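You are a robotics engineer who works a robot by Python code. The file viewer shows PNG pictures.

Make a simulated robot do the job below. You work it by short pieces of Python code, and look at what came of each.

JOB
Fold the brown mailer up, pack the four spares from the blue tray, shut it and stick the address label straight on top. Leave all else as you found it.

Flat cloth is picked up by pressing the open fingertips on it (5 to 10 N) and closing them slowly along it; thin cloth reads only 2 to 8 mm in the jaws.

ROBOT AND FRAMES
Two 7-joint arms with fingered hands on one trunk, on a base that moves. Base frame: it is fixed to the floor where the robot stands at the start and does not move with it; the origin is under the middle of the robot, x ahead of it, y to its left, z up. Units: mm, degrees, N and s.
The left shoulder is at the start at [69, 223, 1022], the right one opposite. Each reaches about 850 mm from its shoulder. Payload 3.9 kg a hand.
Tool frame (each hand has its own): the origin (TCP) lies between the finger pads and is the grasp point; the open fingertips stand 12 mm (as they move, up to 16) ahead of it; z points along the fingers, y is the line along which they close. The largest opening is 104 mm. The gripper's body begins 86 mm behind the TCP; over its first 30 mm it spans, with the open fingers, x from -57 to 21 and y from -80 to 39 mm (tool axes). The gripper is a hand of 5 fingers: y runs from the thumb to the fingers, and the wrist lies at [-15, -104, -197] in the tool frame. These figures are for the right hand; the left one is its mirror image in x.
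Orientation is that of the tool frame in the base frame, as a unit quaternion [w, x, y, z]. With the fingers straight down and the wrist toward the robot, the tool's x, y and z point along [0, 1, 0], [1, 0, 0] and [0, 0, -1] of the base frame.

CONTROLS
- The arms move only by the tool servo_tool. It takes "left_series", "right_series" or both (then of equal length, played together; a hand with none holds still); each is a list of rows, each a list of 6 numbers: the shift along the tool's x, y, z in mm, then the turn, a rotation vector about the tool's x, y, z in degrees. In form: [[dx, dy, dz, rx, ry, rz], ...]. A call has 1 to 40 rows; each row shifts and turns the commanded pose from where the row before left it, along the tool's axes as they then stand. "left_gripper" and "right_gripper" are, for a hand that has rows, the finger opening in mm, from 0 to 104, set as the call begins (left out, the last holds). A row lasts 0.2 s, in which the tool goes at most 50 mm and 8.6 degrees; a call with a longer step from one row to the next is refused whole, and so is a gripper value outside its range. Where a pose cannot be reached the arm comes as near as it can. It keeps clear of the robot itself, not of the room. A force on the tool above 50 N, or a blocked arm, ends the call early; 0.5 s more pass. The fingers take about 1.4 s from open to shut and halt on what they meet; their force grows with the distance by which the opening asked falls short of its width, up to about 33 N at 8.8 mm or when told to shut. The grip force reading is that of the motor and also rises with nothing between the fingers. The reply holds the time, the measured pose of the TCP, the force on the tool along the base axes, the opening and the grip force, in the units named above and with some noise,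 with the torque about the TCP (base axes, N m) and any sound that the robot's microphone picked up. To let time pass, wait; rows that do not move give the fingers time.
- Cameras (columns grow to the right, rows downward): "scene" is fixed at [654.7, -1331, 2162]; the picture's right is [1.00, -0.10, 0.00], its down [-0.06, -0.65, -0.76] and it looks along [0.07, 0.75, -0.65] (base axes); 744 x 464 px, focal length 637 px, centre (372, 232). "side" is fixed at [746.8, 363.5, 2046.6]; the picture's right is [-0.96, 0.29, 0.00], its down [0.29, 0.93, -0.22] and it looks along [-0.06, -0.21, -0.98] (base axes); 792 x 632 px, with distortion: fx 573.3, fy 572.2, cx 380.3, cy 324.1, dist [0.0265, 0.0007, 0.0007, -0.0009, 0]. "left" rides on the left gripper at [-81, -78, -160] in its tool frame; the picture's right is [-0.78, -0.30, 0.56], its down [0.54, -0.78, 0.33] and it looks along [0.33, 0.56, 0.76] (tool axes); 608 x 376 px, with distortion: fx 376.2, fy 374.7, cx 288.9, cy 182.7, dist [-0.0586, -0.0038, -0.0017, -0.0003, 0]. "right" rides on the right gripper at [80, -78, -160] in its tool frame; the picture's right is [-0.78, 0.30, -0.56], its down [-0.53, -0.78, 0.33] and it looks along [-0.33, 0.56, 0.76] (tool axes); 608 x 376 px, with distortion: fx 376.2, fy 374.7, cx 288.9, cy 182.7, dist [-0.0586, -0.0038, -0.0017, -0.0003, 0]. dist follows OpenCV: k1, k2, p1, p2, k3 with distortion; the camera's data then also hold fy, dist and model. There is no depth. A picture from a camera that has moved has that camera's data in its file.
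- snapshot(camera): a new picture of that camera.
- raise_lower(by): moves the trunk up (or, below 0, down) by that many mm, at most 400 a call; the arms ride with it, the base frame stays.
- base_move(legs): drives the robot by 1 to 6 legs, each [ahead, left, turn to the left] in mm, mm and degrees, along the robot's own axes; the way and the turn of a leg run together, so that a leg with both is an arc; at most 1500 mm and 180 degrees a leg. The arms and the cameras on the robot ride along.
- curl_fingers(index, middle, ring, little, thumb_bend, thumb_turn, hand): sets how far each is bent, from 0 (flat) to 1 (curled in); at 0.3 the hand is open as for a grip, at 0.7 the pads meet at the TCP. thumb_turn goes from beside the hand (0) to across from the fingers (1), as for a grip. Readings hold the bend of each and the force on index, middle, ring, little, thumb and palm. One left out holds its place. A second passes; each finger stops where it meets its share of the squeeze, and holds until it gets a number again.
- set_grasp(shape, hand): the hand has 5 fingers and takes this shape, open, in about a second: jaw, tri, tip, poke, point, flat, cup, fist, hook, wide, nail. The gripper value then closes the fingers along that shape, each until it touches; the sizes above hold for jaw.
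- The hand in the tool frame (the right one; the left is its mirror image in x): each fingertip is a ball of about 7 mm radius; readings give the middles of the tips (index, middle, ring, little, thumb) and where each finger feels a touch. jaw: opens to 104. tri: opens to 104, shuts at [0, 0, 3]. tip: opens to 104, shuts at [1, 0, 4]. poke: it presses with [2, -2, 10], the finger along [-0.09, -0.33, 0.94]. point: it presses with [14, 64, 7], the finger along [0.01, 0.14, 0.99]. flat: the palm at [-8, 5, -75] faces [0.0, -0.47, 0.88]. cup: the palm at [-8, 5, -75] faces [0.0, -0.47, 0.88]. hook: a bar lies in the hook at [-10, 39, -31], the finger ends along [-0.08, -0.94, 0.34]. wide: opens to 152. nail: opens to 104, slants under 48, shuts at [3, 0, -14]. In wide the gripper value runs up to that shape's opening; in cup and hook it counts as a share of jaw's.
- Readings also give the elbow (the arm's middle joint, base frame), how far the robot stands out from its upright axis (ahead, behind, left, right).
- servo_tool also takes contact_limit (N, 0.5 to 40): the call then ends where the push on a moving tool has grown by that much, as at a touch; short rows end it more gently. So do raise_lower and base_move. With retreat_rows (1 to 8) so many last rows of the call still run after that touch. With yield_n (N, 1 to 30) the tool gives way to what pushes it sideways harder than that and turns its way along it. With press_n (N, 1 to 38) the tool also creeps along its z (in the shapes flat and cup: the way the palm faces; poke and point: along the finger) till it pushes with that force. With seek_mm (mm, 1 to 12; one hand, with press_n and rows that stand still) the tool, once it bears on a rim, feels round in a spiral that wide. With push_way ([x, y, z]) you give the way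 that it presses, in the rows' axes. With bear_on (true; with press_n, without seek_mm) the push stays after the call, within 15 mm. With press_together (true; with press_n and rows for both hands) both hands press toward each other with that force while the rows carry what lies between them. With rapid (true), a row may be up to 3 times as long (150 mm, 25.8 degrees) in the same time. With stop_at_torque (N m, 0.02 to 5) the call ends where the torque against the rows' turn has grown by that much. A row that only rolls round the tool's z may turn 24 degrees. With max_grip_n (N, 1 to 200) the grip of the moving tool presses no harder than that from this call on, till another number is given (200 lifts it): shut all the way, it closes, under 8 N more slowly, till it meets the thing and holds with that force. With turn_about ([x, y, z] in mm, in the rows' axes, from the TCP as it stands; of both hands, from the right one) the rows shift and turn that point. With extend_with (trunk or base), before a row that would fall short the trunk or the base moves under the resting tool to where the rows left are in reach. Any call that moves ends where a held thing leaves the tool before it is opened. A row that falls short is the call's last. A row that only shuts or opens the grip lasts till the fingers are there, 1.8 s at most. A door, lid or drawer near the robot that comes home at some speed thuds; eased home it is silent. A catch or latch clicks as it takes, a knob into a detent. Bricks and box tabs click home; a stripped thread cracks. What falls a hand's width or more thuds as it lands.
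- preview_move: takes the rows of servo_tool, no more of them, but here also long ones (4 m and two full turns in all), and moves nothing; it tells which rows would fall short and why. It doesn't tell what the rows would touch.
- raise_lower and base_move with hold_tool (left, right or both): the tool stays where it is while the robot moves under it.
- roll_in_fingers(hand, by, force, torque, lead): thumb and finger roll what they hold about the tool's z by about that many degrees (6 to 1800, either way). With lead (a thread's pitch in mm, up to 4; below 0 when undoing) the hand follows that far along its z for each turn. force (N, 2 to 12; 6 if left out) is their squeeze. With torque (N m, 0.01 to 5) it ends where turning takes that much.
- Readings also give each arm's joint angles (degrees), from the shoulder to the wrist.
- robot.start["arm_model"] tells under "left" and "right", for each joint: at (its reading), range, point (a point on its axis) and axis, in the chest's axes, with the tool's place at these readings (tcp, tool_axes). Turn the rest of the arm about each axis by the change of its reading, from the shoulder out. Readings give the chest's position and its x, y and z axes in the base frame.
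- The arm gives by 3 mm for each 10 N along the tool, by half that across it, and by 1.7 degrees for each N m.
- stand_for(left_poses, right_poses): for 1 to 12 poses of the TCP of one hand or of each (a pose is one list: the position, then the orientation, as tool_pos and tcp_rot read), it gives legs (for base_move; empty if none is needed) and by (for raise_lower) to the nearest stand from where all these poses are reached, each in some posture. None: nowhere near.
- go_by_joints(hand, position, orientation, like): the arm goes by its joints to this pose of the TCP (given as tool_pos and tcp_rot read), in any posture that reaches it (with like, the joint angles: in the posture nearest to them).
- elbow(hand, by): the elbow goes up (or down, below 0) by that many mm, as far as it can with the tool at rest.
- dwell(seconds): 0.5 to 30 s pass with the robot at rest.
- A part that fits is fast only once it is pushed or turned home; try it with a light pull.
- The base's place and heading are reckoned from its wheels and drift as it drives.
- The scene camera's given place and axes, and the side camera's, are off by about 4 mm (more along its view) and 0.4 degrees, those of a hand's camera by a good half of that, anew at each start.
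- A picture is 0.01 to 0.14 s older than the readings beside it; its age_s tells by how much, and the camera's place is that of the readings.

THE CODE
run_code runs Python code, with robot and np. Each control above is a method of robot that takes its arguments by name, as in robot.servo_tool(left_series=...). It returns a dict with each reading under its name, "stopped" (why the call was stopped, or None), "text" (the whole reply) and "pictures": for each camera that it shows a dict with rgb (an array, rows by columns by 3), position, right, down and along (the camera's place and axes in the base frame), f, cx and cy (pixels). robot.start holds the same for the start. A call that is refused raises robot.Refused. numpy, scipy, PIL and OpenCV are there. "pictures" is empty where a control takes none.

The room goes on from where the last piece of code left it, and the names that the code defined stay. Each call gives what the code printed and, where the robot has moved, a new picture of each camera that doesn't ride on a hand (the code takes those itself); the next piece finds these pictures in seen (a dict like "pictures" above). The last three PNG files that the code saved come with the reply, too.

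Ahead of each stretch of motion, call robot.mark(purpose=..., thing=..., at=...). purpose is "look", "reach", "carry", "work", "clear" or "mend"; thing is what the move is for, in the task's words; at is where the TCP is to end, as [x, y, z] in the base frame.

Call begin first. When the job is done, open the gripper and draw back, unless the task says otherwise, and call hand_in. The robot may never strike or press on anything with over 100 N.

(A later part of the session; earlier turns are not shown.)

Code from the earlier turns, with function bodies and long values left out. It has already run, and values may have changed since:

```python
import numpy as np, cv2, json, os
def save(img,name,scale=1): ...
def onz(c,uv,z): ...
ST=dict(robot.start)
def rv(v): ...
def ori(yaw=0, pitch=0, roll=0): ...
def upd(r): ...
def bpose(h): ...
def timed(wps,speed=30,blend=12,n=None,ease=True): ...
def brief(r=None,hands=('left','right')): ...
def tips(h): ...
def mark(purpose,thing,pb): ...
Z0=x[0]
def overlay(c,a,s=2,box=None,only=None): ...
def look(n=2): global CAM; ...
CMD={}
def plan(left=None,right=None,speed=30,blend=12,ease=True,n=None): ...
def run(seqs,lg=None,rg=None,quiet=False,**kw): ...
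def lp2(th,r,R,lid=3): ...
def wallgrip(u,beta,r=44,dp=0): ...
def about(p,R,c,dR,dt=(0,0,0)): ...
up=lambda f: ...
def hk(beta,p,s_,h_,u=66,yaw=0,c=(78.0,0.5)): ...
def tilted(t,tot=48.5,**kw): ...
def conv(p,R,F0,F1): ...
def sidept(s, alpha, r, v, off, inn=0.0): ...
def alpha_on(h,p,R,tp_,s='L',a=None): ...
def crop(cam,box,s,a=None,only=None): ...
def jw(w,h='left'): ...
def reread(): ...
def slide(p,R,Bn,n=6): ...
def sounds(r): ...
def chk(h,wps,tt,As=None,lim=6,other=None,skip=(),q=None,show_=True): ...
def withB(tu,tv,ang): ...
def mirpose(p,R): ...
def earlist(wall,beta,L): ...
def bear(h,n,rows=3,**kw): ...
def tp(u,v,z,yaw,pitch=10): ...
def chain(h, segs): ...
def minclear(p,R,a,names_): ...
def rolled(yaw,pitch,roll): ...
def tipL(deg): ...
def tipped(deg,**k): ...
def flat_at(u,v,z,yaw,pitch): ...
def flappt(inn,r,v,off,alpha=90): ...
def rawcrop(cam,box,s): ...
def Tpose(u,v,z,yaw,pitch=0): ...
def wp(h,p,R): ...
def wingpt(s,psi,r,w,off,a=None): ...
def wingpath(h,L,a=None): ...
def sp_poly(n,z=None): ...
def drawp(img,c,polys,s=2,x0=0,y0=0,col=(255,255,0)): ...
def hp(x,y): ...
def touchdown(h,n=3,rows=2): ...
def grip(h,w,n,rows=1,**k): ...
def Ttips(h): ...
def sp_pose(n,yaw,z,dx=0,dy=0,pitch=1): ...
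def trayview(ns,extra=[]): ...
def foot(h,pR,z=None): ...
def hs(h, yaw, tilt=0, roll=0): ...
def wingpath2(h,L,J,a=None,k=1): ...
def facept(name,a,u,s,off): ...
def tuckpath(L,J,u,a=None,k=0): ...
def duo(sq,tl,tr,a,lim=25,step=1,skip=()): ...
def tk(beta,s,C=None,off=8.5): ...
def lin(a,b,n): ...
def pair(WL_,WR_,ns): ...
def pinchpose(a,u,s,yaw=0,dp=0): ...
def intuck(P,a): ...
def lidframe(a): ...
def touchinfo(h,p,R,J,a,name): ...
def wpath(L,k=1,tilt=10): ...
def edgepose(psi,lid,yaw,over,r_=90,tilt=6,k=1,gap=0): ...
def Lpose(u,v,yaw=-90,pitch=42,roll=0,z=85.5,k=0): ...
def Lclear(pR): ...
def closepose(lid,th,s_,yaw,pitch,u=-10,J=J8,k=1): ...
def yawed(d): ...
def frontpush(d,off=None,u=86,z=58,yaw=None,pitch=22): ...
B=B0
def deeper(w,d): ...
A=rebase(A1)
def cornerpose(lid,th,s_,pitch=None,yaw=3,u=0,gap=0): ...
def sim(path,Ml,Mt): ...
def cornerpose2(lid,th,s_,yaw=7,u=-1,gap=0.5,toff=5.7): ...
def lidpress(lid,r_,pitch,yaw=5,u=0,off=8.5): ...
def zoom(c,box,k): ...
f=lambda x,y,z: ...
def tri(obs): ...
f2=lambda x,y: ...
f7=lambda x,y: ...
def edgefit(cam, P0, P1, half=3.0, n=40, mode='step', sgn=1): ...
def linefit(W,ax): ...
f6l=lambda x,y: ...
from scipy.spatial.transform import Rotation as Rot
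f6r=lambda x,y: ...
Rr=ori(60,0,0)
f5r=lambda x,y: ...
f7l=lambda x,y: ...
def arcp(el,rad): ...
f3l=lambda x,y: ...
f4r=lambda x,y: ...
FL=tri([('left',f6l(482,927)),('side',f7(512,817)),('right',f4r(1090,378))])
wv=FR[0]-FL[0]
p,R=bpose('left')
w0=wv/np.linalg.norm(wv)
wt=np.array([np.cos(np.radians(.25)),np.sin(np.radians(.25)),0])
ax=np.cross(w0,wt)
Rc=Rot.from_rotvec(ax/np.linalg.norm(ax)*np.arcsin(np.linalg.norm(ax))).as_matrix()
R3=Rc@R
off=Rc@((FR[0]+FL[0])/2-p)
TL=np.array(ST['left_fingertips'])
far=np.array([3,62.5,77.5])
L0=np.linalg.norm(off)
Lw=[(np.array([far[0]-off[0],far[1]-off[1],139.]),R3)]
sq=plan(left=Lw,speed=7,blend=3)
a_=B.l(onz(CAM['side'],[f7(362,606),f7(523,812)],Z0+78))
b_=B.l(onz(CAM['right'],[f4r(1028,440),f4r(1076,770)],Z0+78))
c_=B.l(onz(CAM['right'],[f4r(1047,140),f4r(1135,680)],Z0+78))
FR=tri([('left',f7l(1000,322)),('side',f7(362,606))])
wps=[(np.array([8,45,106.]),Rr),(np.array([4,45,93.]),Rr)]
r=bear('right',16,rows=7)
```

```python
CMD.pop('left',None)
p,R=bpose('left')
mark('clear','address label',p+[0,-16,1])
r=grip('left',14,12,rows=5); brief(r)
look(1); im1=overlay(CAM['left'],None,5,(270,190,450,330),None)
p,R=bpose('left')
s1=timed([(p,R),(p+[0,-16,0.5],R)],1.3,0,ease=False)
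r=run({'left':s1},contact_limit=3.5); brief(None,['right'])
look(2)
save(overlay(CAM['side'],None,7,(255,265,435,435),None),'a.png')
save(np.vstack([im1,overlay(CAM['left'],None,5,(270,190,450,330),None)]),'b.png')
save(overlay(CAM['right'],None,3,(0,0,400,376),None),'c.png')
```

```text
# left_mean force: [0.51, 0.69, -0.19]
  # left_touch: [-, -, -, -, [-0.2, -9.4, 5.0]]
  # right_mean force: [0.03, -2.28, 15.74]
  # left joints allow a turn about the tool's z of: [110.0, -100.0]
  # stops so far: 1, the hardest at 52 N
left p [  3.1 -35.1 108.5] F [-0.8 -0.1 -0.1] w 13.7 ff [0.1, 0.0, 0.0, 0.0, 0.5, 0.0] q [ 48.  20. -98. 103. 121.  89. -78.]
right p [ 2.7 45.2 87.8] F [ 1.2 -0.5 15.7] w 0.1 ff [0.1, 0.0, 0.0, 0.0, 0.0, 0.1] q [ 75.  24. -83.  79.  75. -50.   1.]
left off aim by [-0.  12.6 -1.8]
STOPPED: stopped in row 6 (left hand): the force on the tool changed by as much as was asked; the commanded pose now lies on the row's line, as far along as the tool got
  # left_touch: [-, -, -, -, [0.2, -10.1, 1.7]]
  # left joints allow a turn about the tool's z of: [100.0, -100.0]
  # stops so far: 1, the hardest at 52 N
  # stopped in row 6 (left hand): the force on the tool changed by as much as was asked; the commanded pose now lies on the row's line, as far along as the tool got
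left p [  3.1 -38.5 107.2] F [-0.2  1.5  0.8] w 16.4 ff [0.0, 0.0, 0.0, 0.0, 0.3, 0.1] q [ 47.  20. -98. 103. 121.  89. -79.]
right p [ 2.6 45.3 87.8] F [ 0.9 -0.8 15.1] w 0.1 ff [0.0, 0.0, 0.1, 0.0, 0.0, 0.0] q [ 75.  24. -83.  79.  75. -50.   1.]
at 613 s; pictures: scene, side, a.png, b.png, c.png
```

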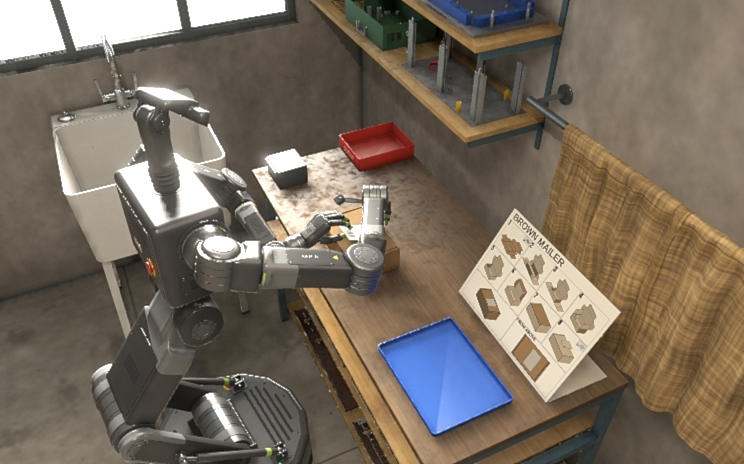

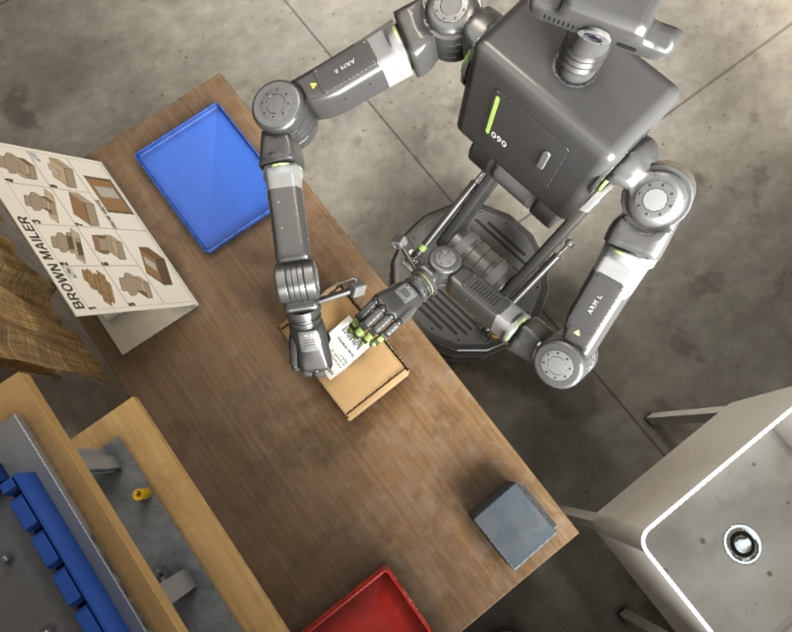

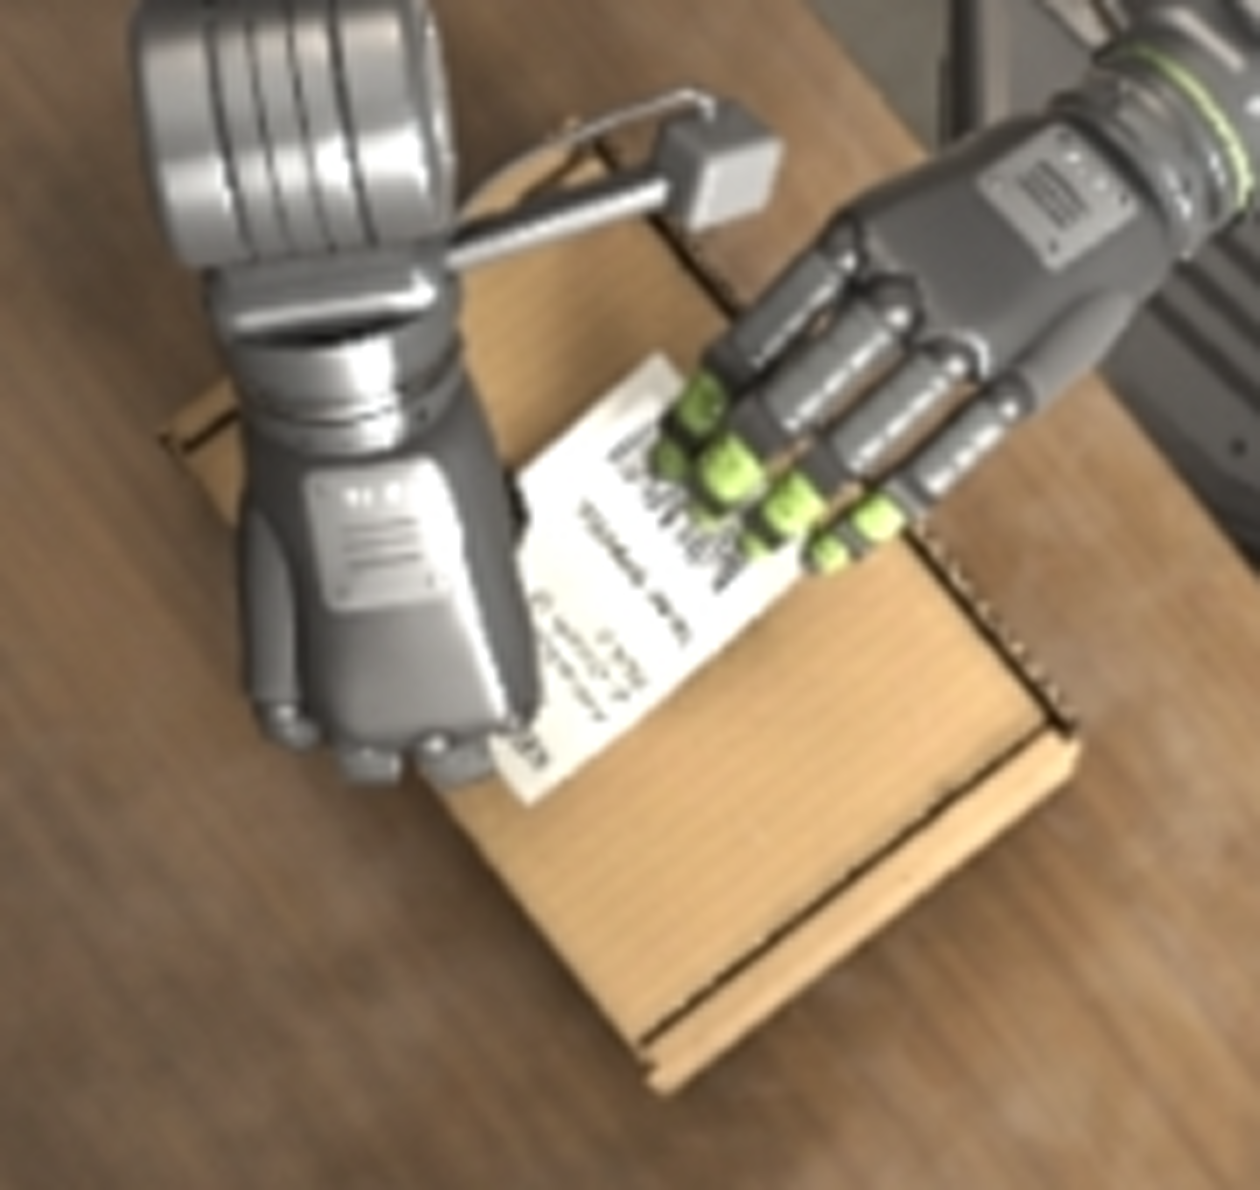

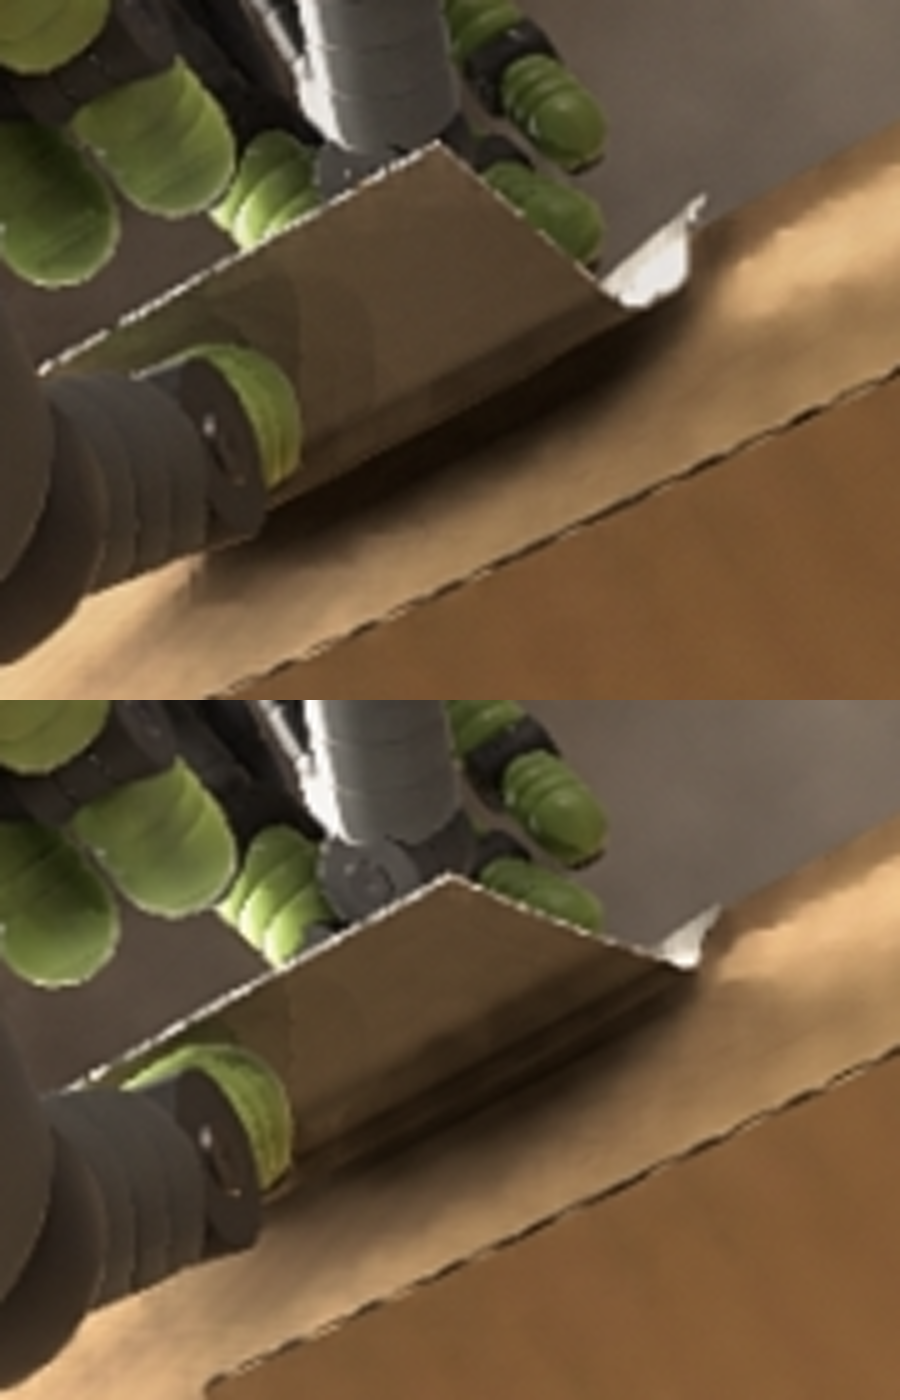

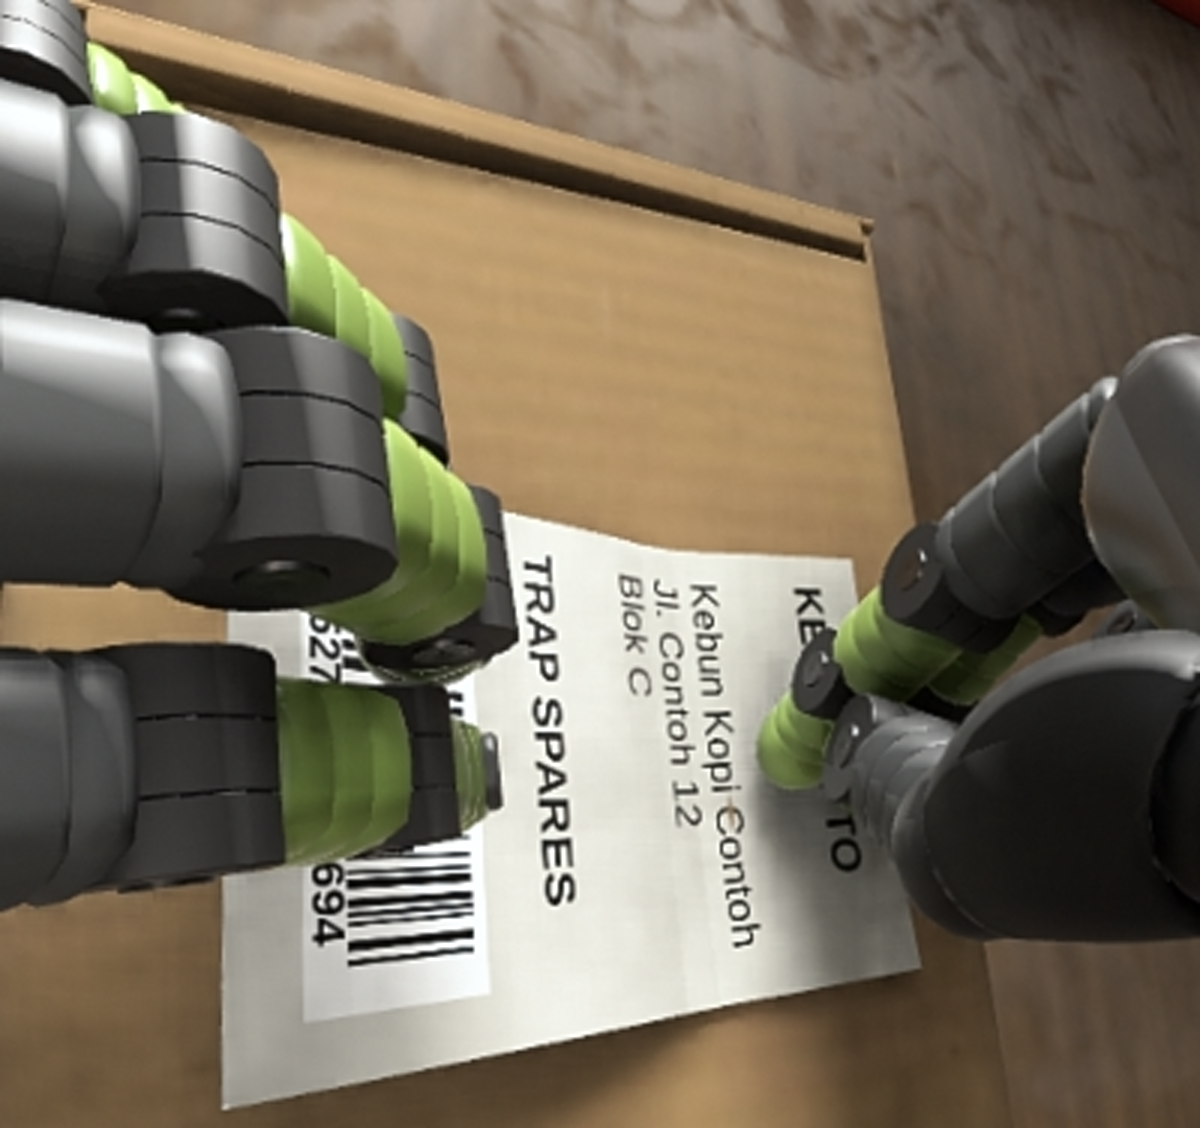

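```python
CMD.pop('left',None)
p,R=bpose('left')
d=np.array([0,-1,0.1]); d/=np.linalg.norm(d)
mark('clear','address label',p+d*22)
r=upd(robot.servo_tool(left_series=[[0]*6]*8,press_n=4.5,push_way=list(R.T@d))); CMD.pop('left',None); brief(r)
look(2)
save(overlay(CAM['side'],None,7,(255,265,435,435),None),'a.png')
save(overlay(CAM['left'],None,7,(270,190,450,330),None),'b.png')
save(overlay(CAM['right'],None,3,(0,0,400,376),None),'c.png')
```

```text
# left_mean force: [0.15, -0.08, -0.05]
  # right_mean force: [-0.05, -1.74, 15.12]
  # left joints allow a turn about the tool's z of: [100.0, -100.0]
  # stops so far: 1, the hardest at 52 N
left p [  3.4 -49.2 110.2] F [ 0.5 -0.5 -0.6] w 12.3 ff [0.0, 0.0, 0.1, 0.0, 0.0, 0.0] q [ 46.  21. -98. 105. 120.  90. -80.]
right p [ 2.6 45.3 87.8] F [ 1.6 -0.9 15.4] w 0.1 ff [0.1, 0.1, 0.0, 0.0, 0.0, 0.0] q [ 75.  24. -83.  79.  75. -50.   1.]
at 615 s; pictures: scene, side, a.png, b.png, c.png
```

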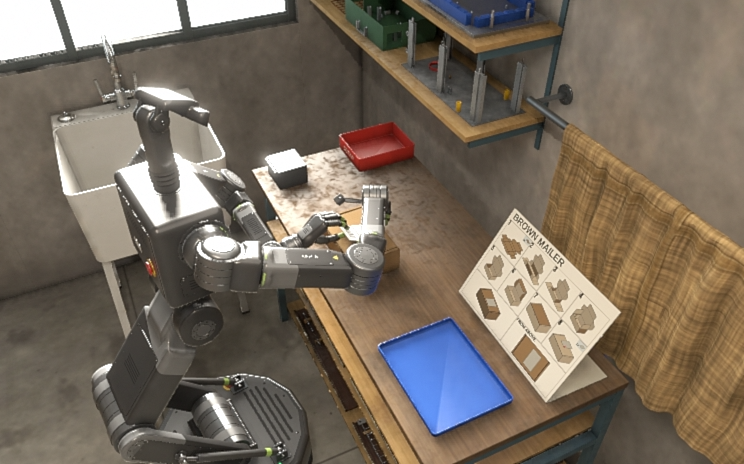

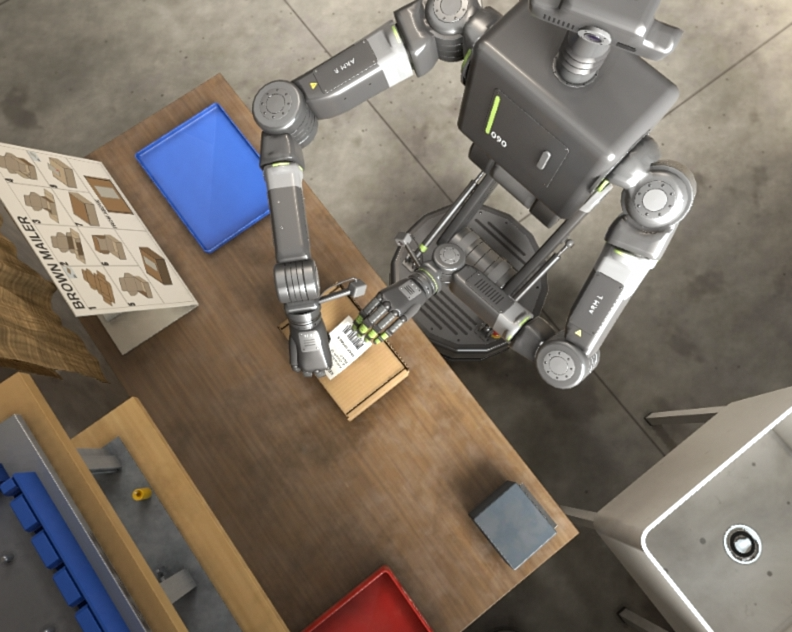

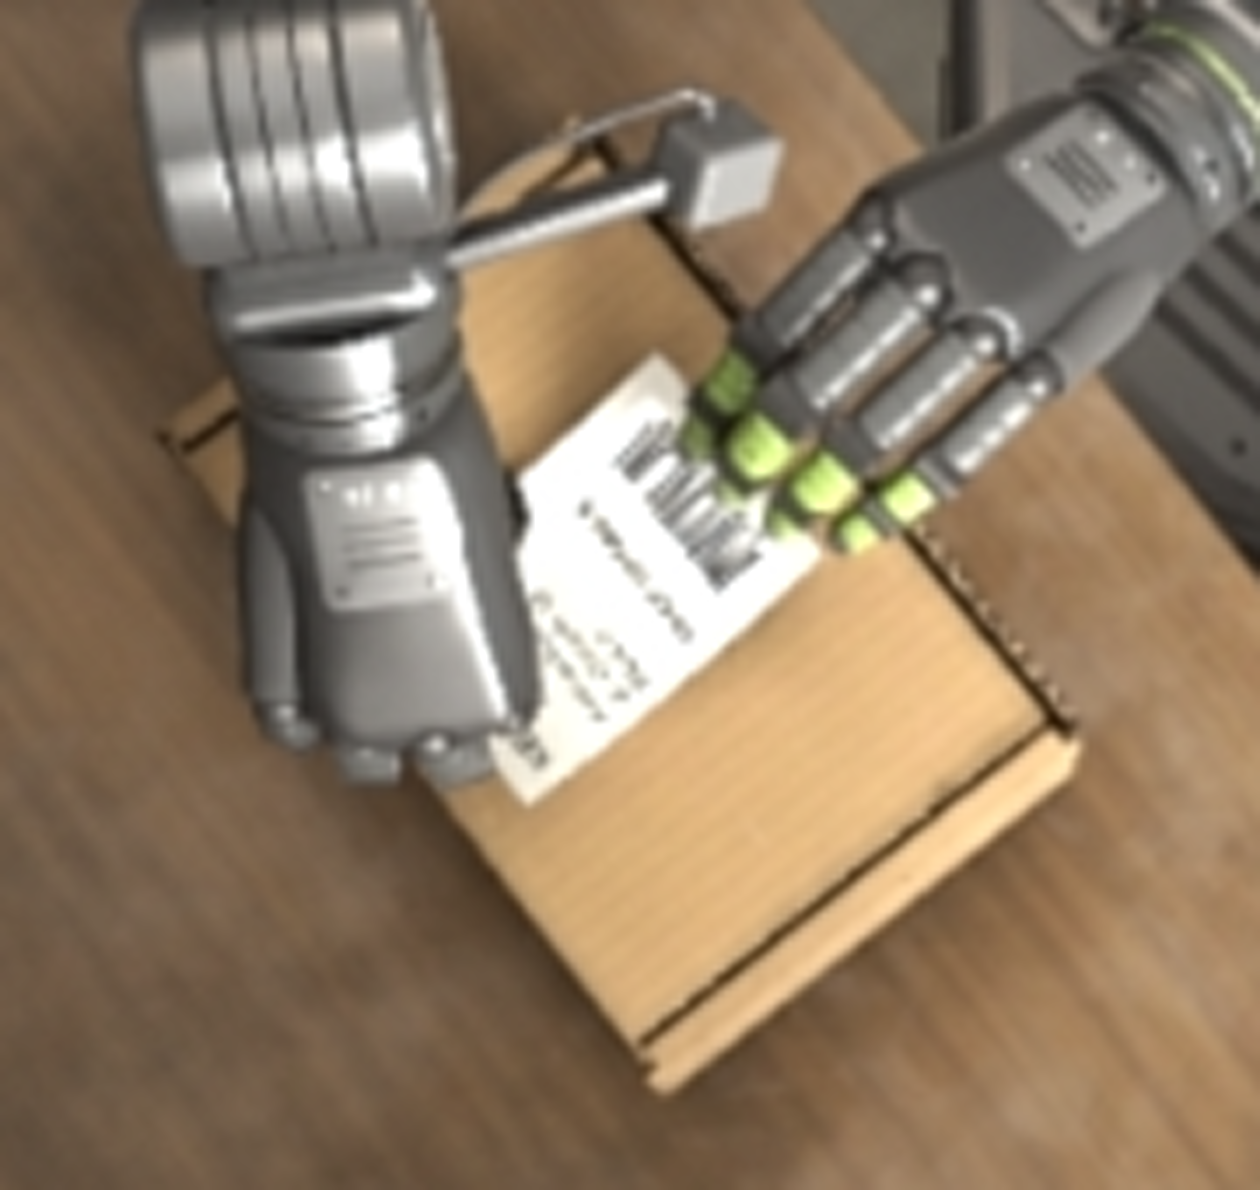

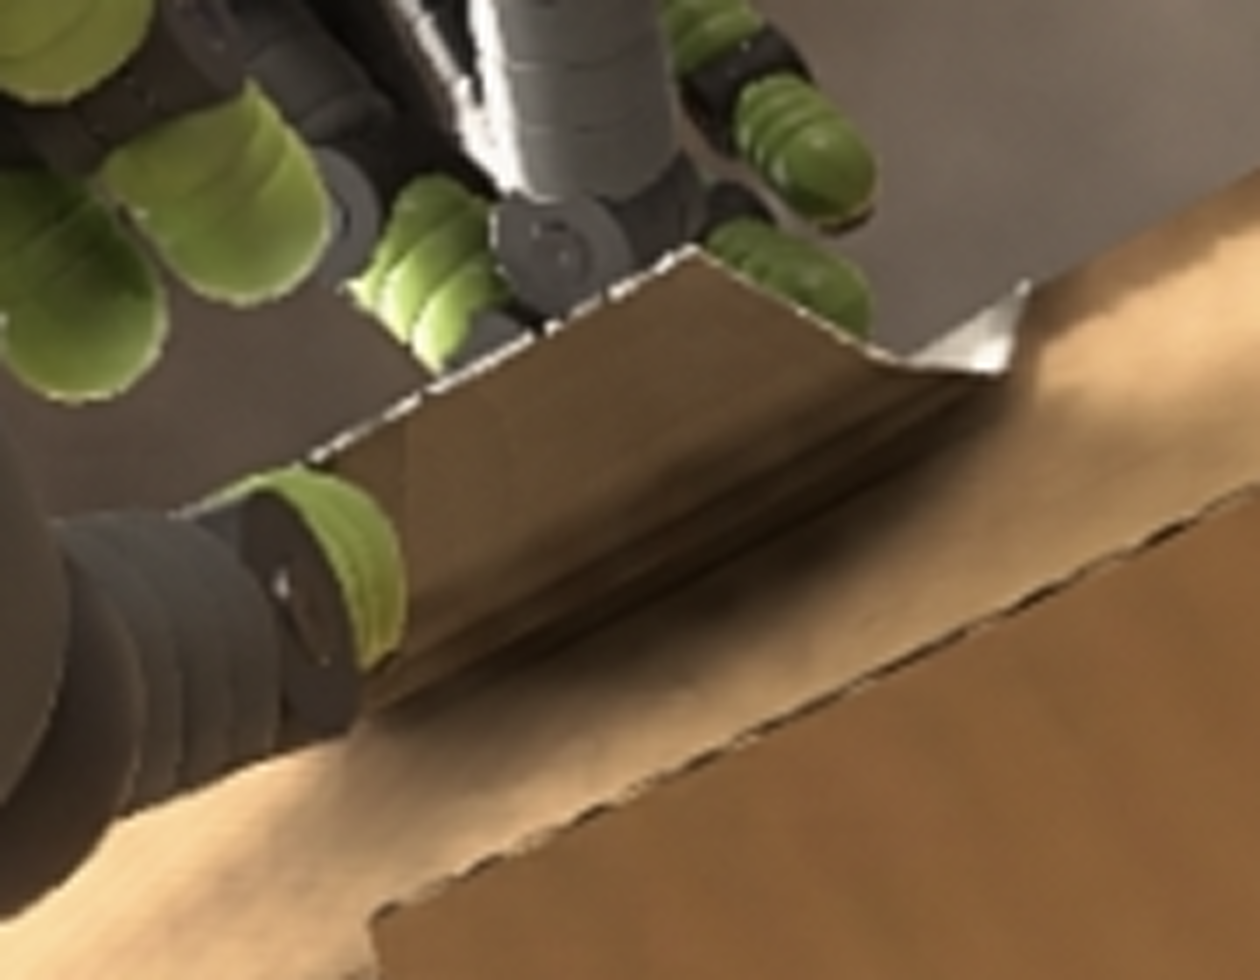

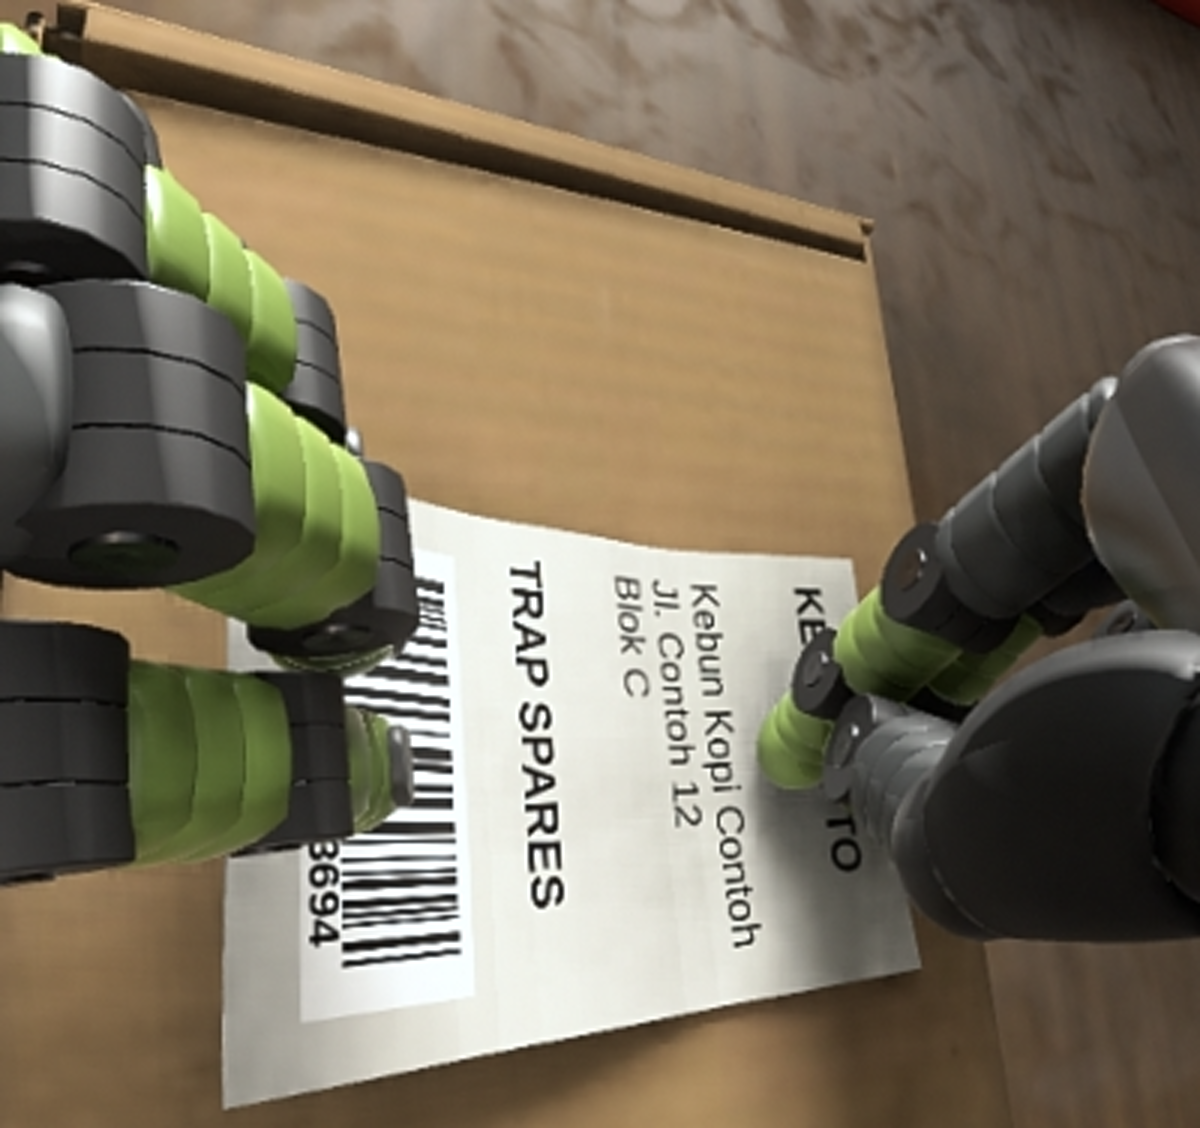

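```python
CMD.pop('left',None)
p,R=bpose('left')
wps=[(p+[0,-24,4],R),(np.array([-40,-106,136.]),ori(-3,62)),(np.array([-200,-105,165.]),ori(-15,52))]
s1=timed([(p,R),wps[0]],7,0,ease=False)
s2=timed([wps[0],wps[1],wps[2]],30,25)
mark('clear','address label',wps[-1][0])
r=run({'left':s1+s2}); brief(None,['right'])
look(2)
save(overlay(CAM['side'],None,7,(255,265,435,435),None),'a.png')
save(overlay(CAM['left'],None,2,None,None),'b.png')
save(overlay(CAM['right'],None,3,(0,0,400,376),None),'c.png')
```

```text
left off aim by [ 1.3 -2.  -5.4]
  # left joints allow a turn about the tool's z of: [40.0, -70.0]
  # stops so far: 1, the hardest at 52 N
left p [-198.7 -107.   159.6] F [0.2 1.4 0.3] w 12.3 ff [0.1, 0.0, 0.0, 0.0, 0.1, 0.1] q [ 60.  76. -99. 132. 123.  46. -58.]
right p [ 2.4 45.2 87.8] F [ 2.9 -0.5 15.7] w 0.1 ff [0.0, 0.0, 0.1, 0.0, 0.0, 0.1] q [ 75.  24. -83.  79.  75. -50.   1.]
at 619 s; pictures: scene, side, a.png, b.png, c.png
```

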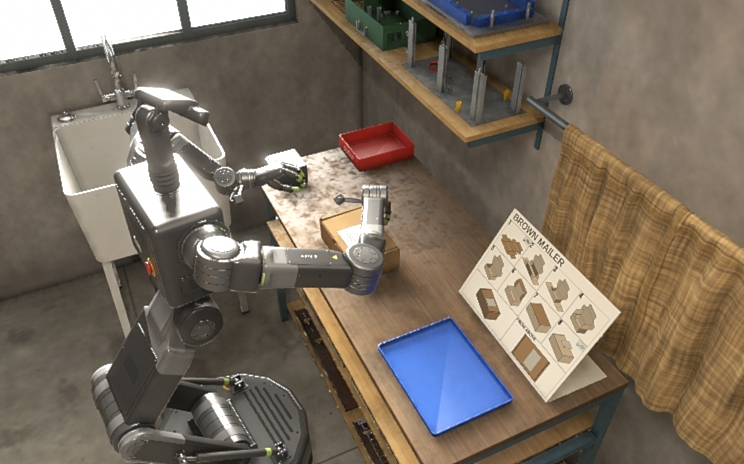

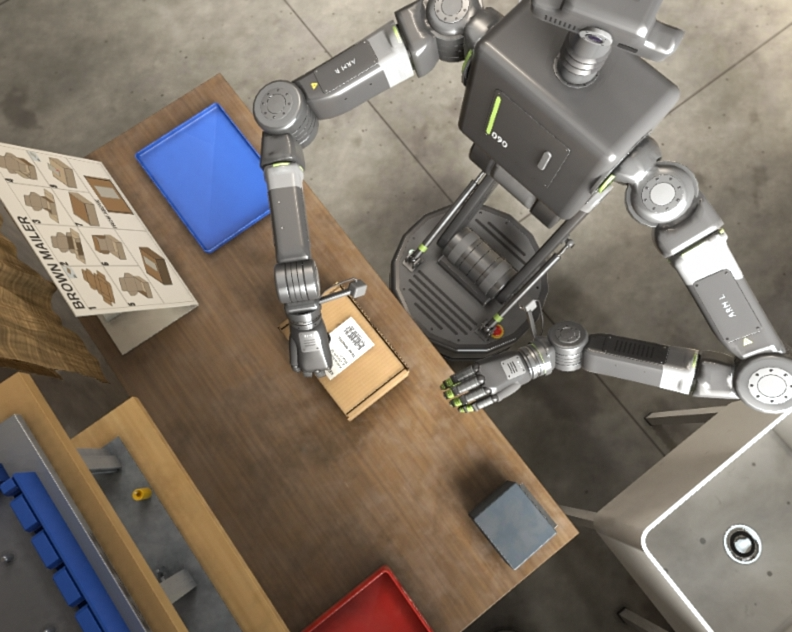

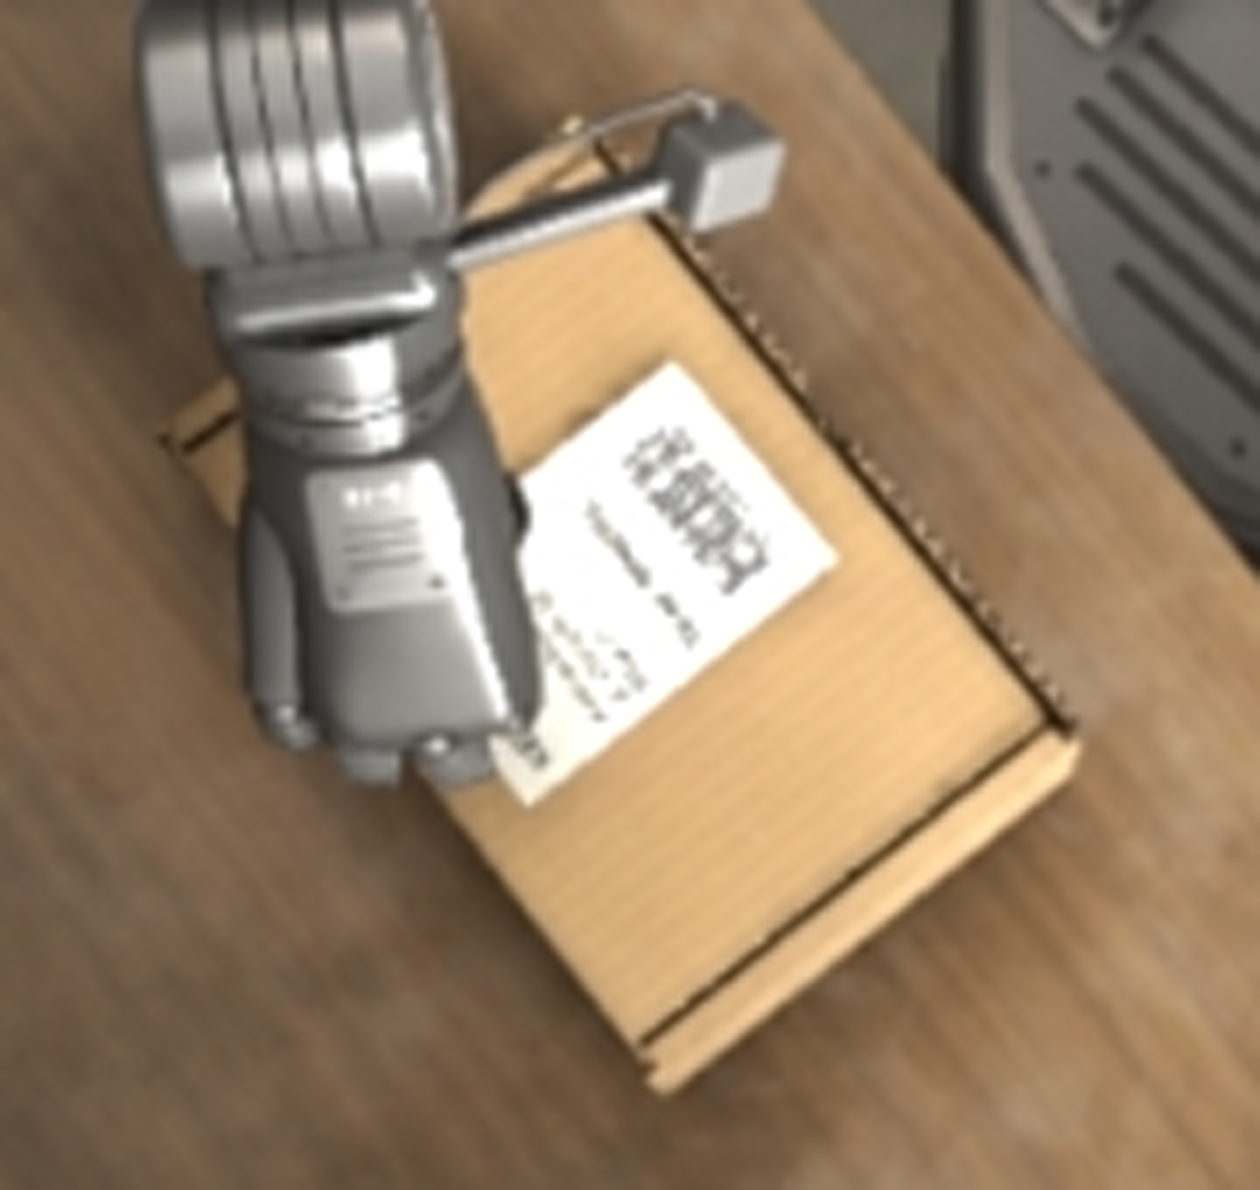

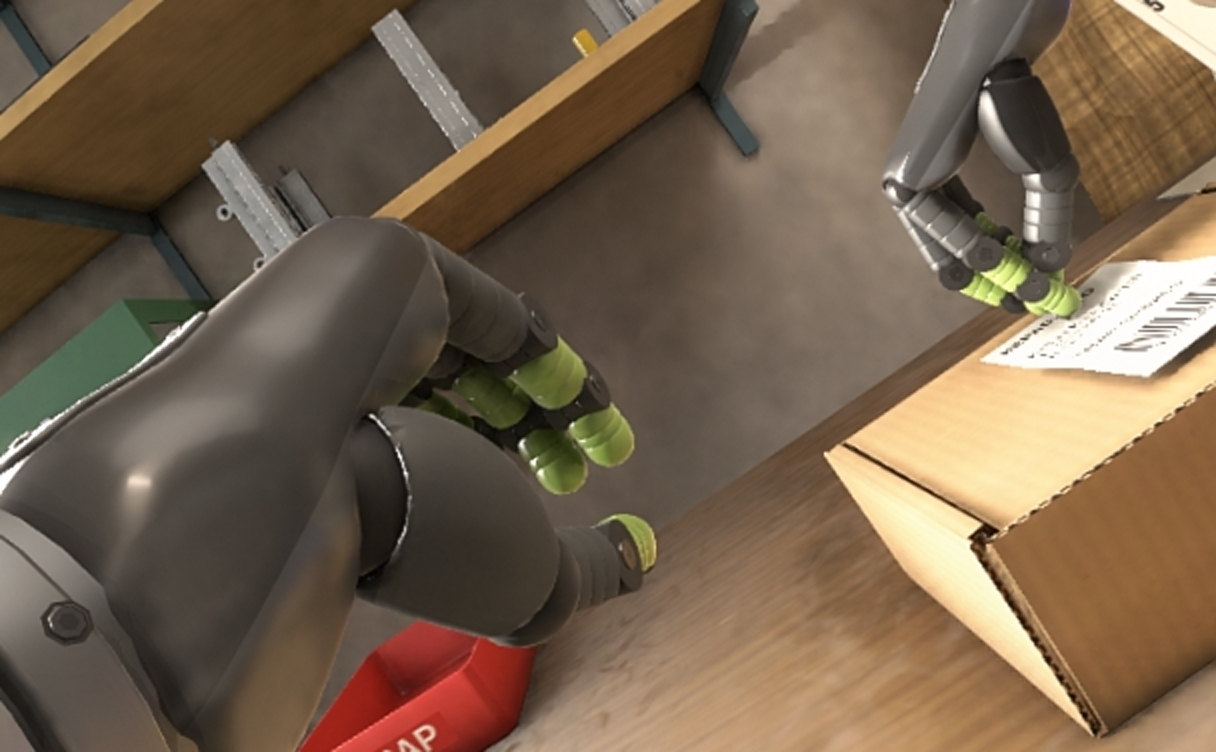

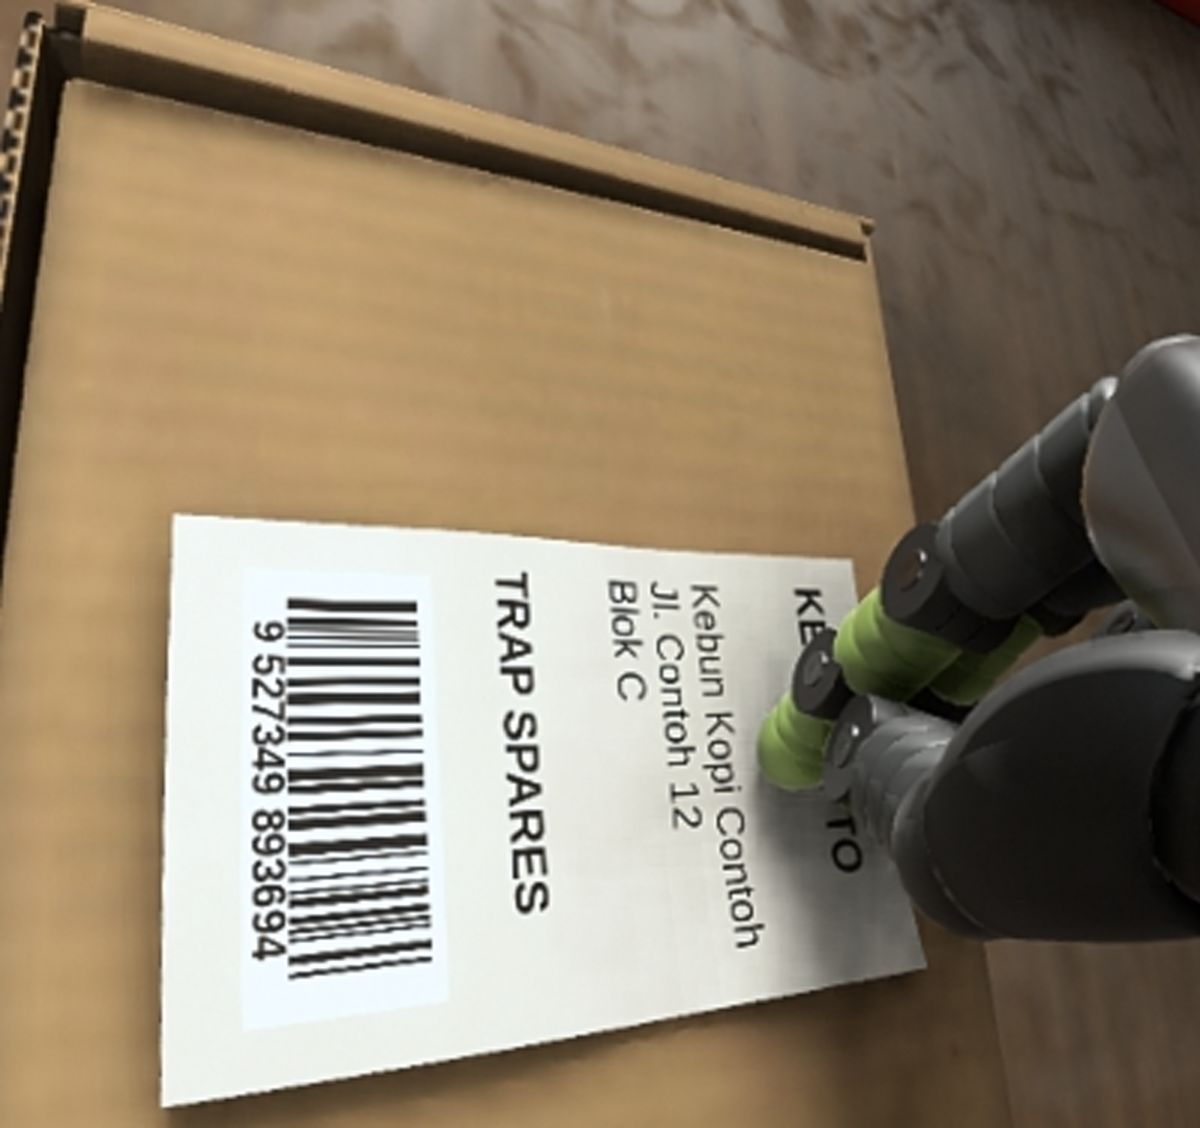

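```python
CMD.pop('right',None)
p,R=bpose('right')
zs=lambda v: p[2]-(45-v)*0.035
w=[(np.array([1.5,-38,zs(-38)]),R)]
mark('work','address label',w[-1][0])
sq=plan(right=w,speed=8)
r=run(sq,press_n=11,push_way=list(R.T@np.array([0,0,-1.])),bear_on=True)
print(tips('right').round(1))
look(2)
print('left',linefit(edgefit('side',np.array([-124,-65,78.]),np.array([-124,70,78.])),1))
print('back',linefit(edgefit('side',np.array([-100,77,78.]),np.array([0,77,78.])),0))
save(overlay(CAM['side'],None,7,(255,265,435,435),None),'a.png')
save(overlay(CAM['left'],None,6,(420,60,608,260),None),'b.png')
save(overlay(CAM['right'],None,2,None,None),'c.png')
```

```text
right off aim by [-1.9  0.9  1.3]
  # right joints allow a turn about the tool's z of: [160.0, -160.0]
  # stops so far: 1, the hardest at 52 N
right p [ -0.4 -37.1  86.2] F [ 0.3  3.8 10.9] w 0.1 ff [0.0, 0.1, 0.0, 0.1, 0.1, 0.0] q [ 73.  30. -84.  99.  62. -53.  19.]
[[ -3.4 -43.2  83.5]
 [  2.  -28.   83.1]
 [  9.7 -10.   85.9]
 [ 16.    3.1  98.9]
 [ -6.5 -33.5  88.9]]
left ang 0.31 off -125.3 sd 0.09
back ang 0.34 off 77.2 sd 0.11
at 622 s; pictures: scene, side, a.png, b.png, c.png
```

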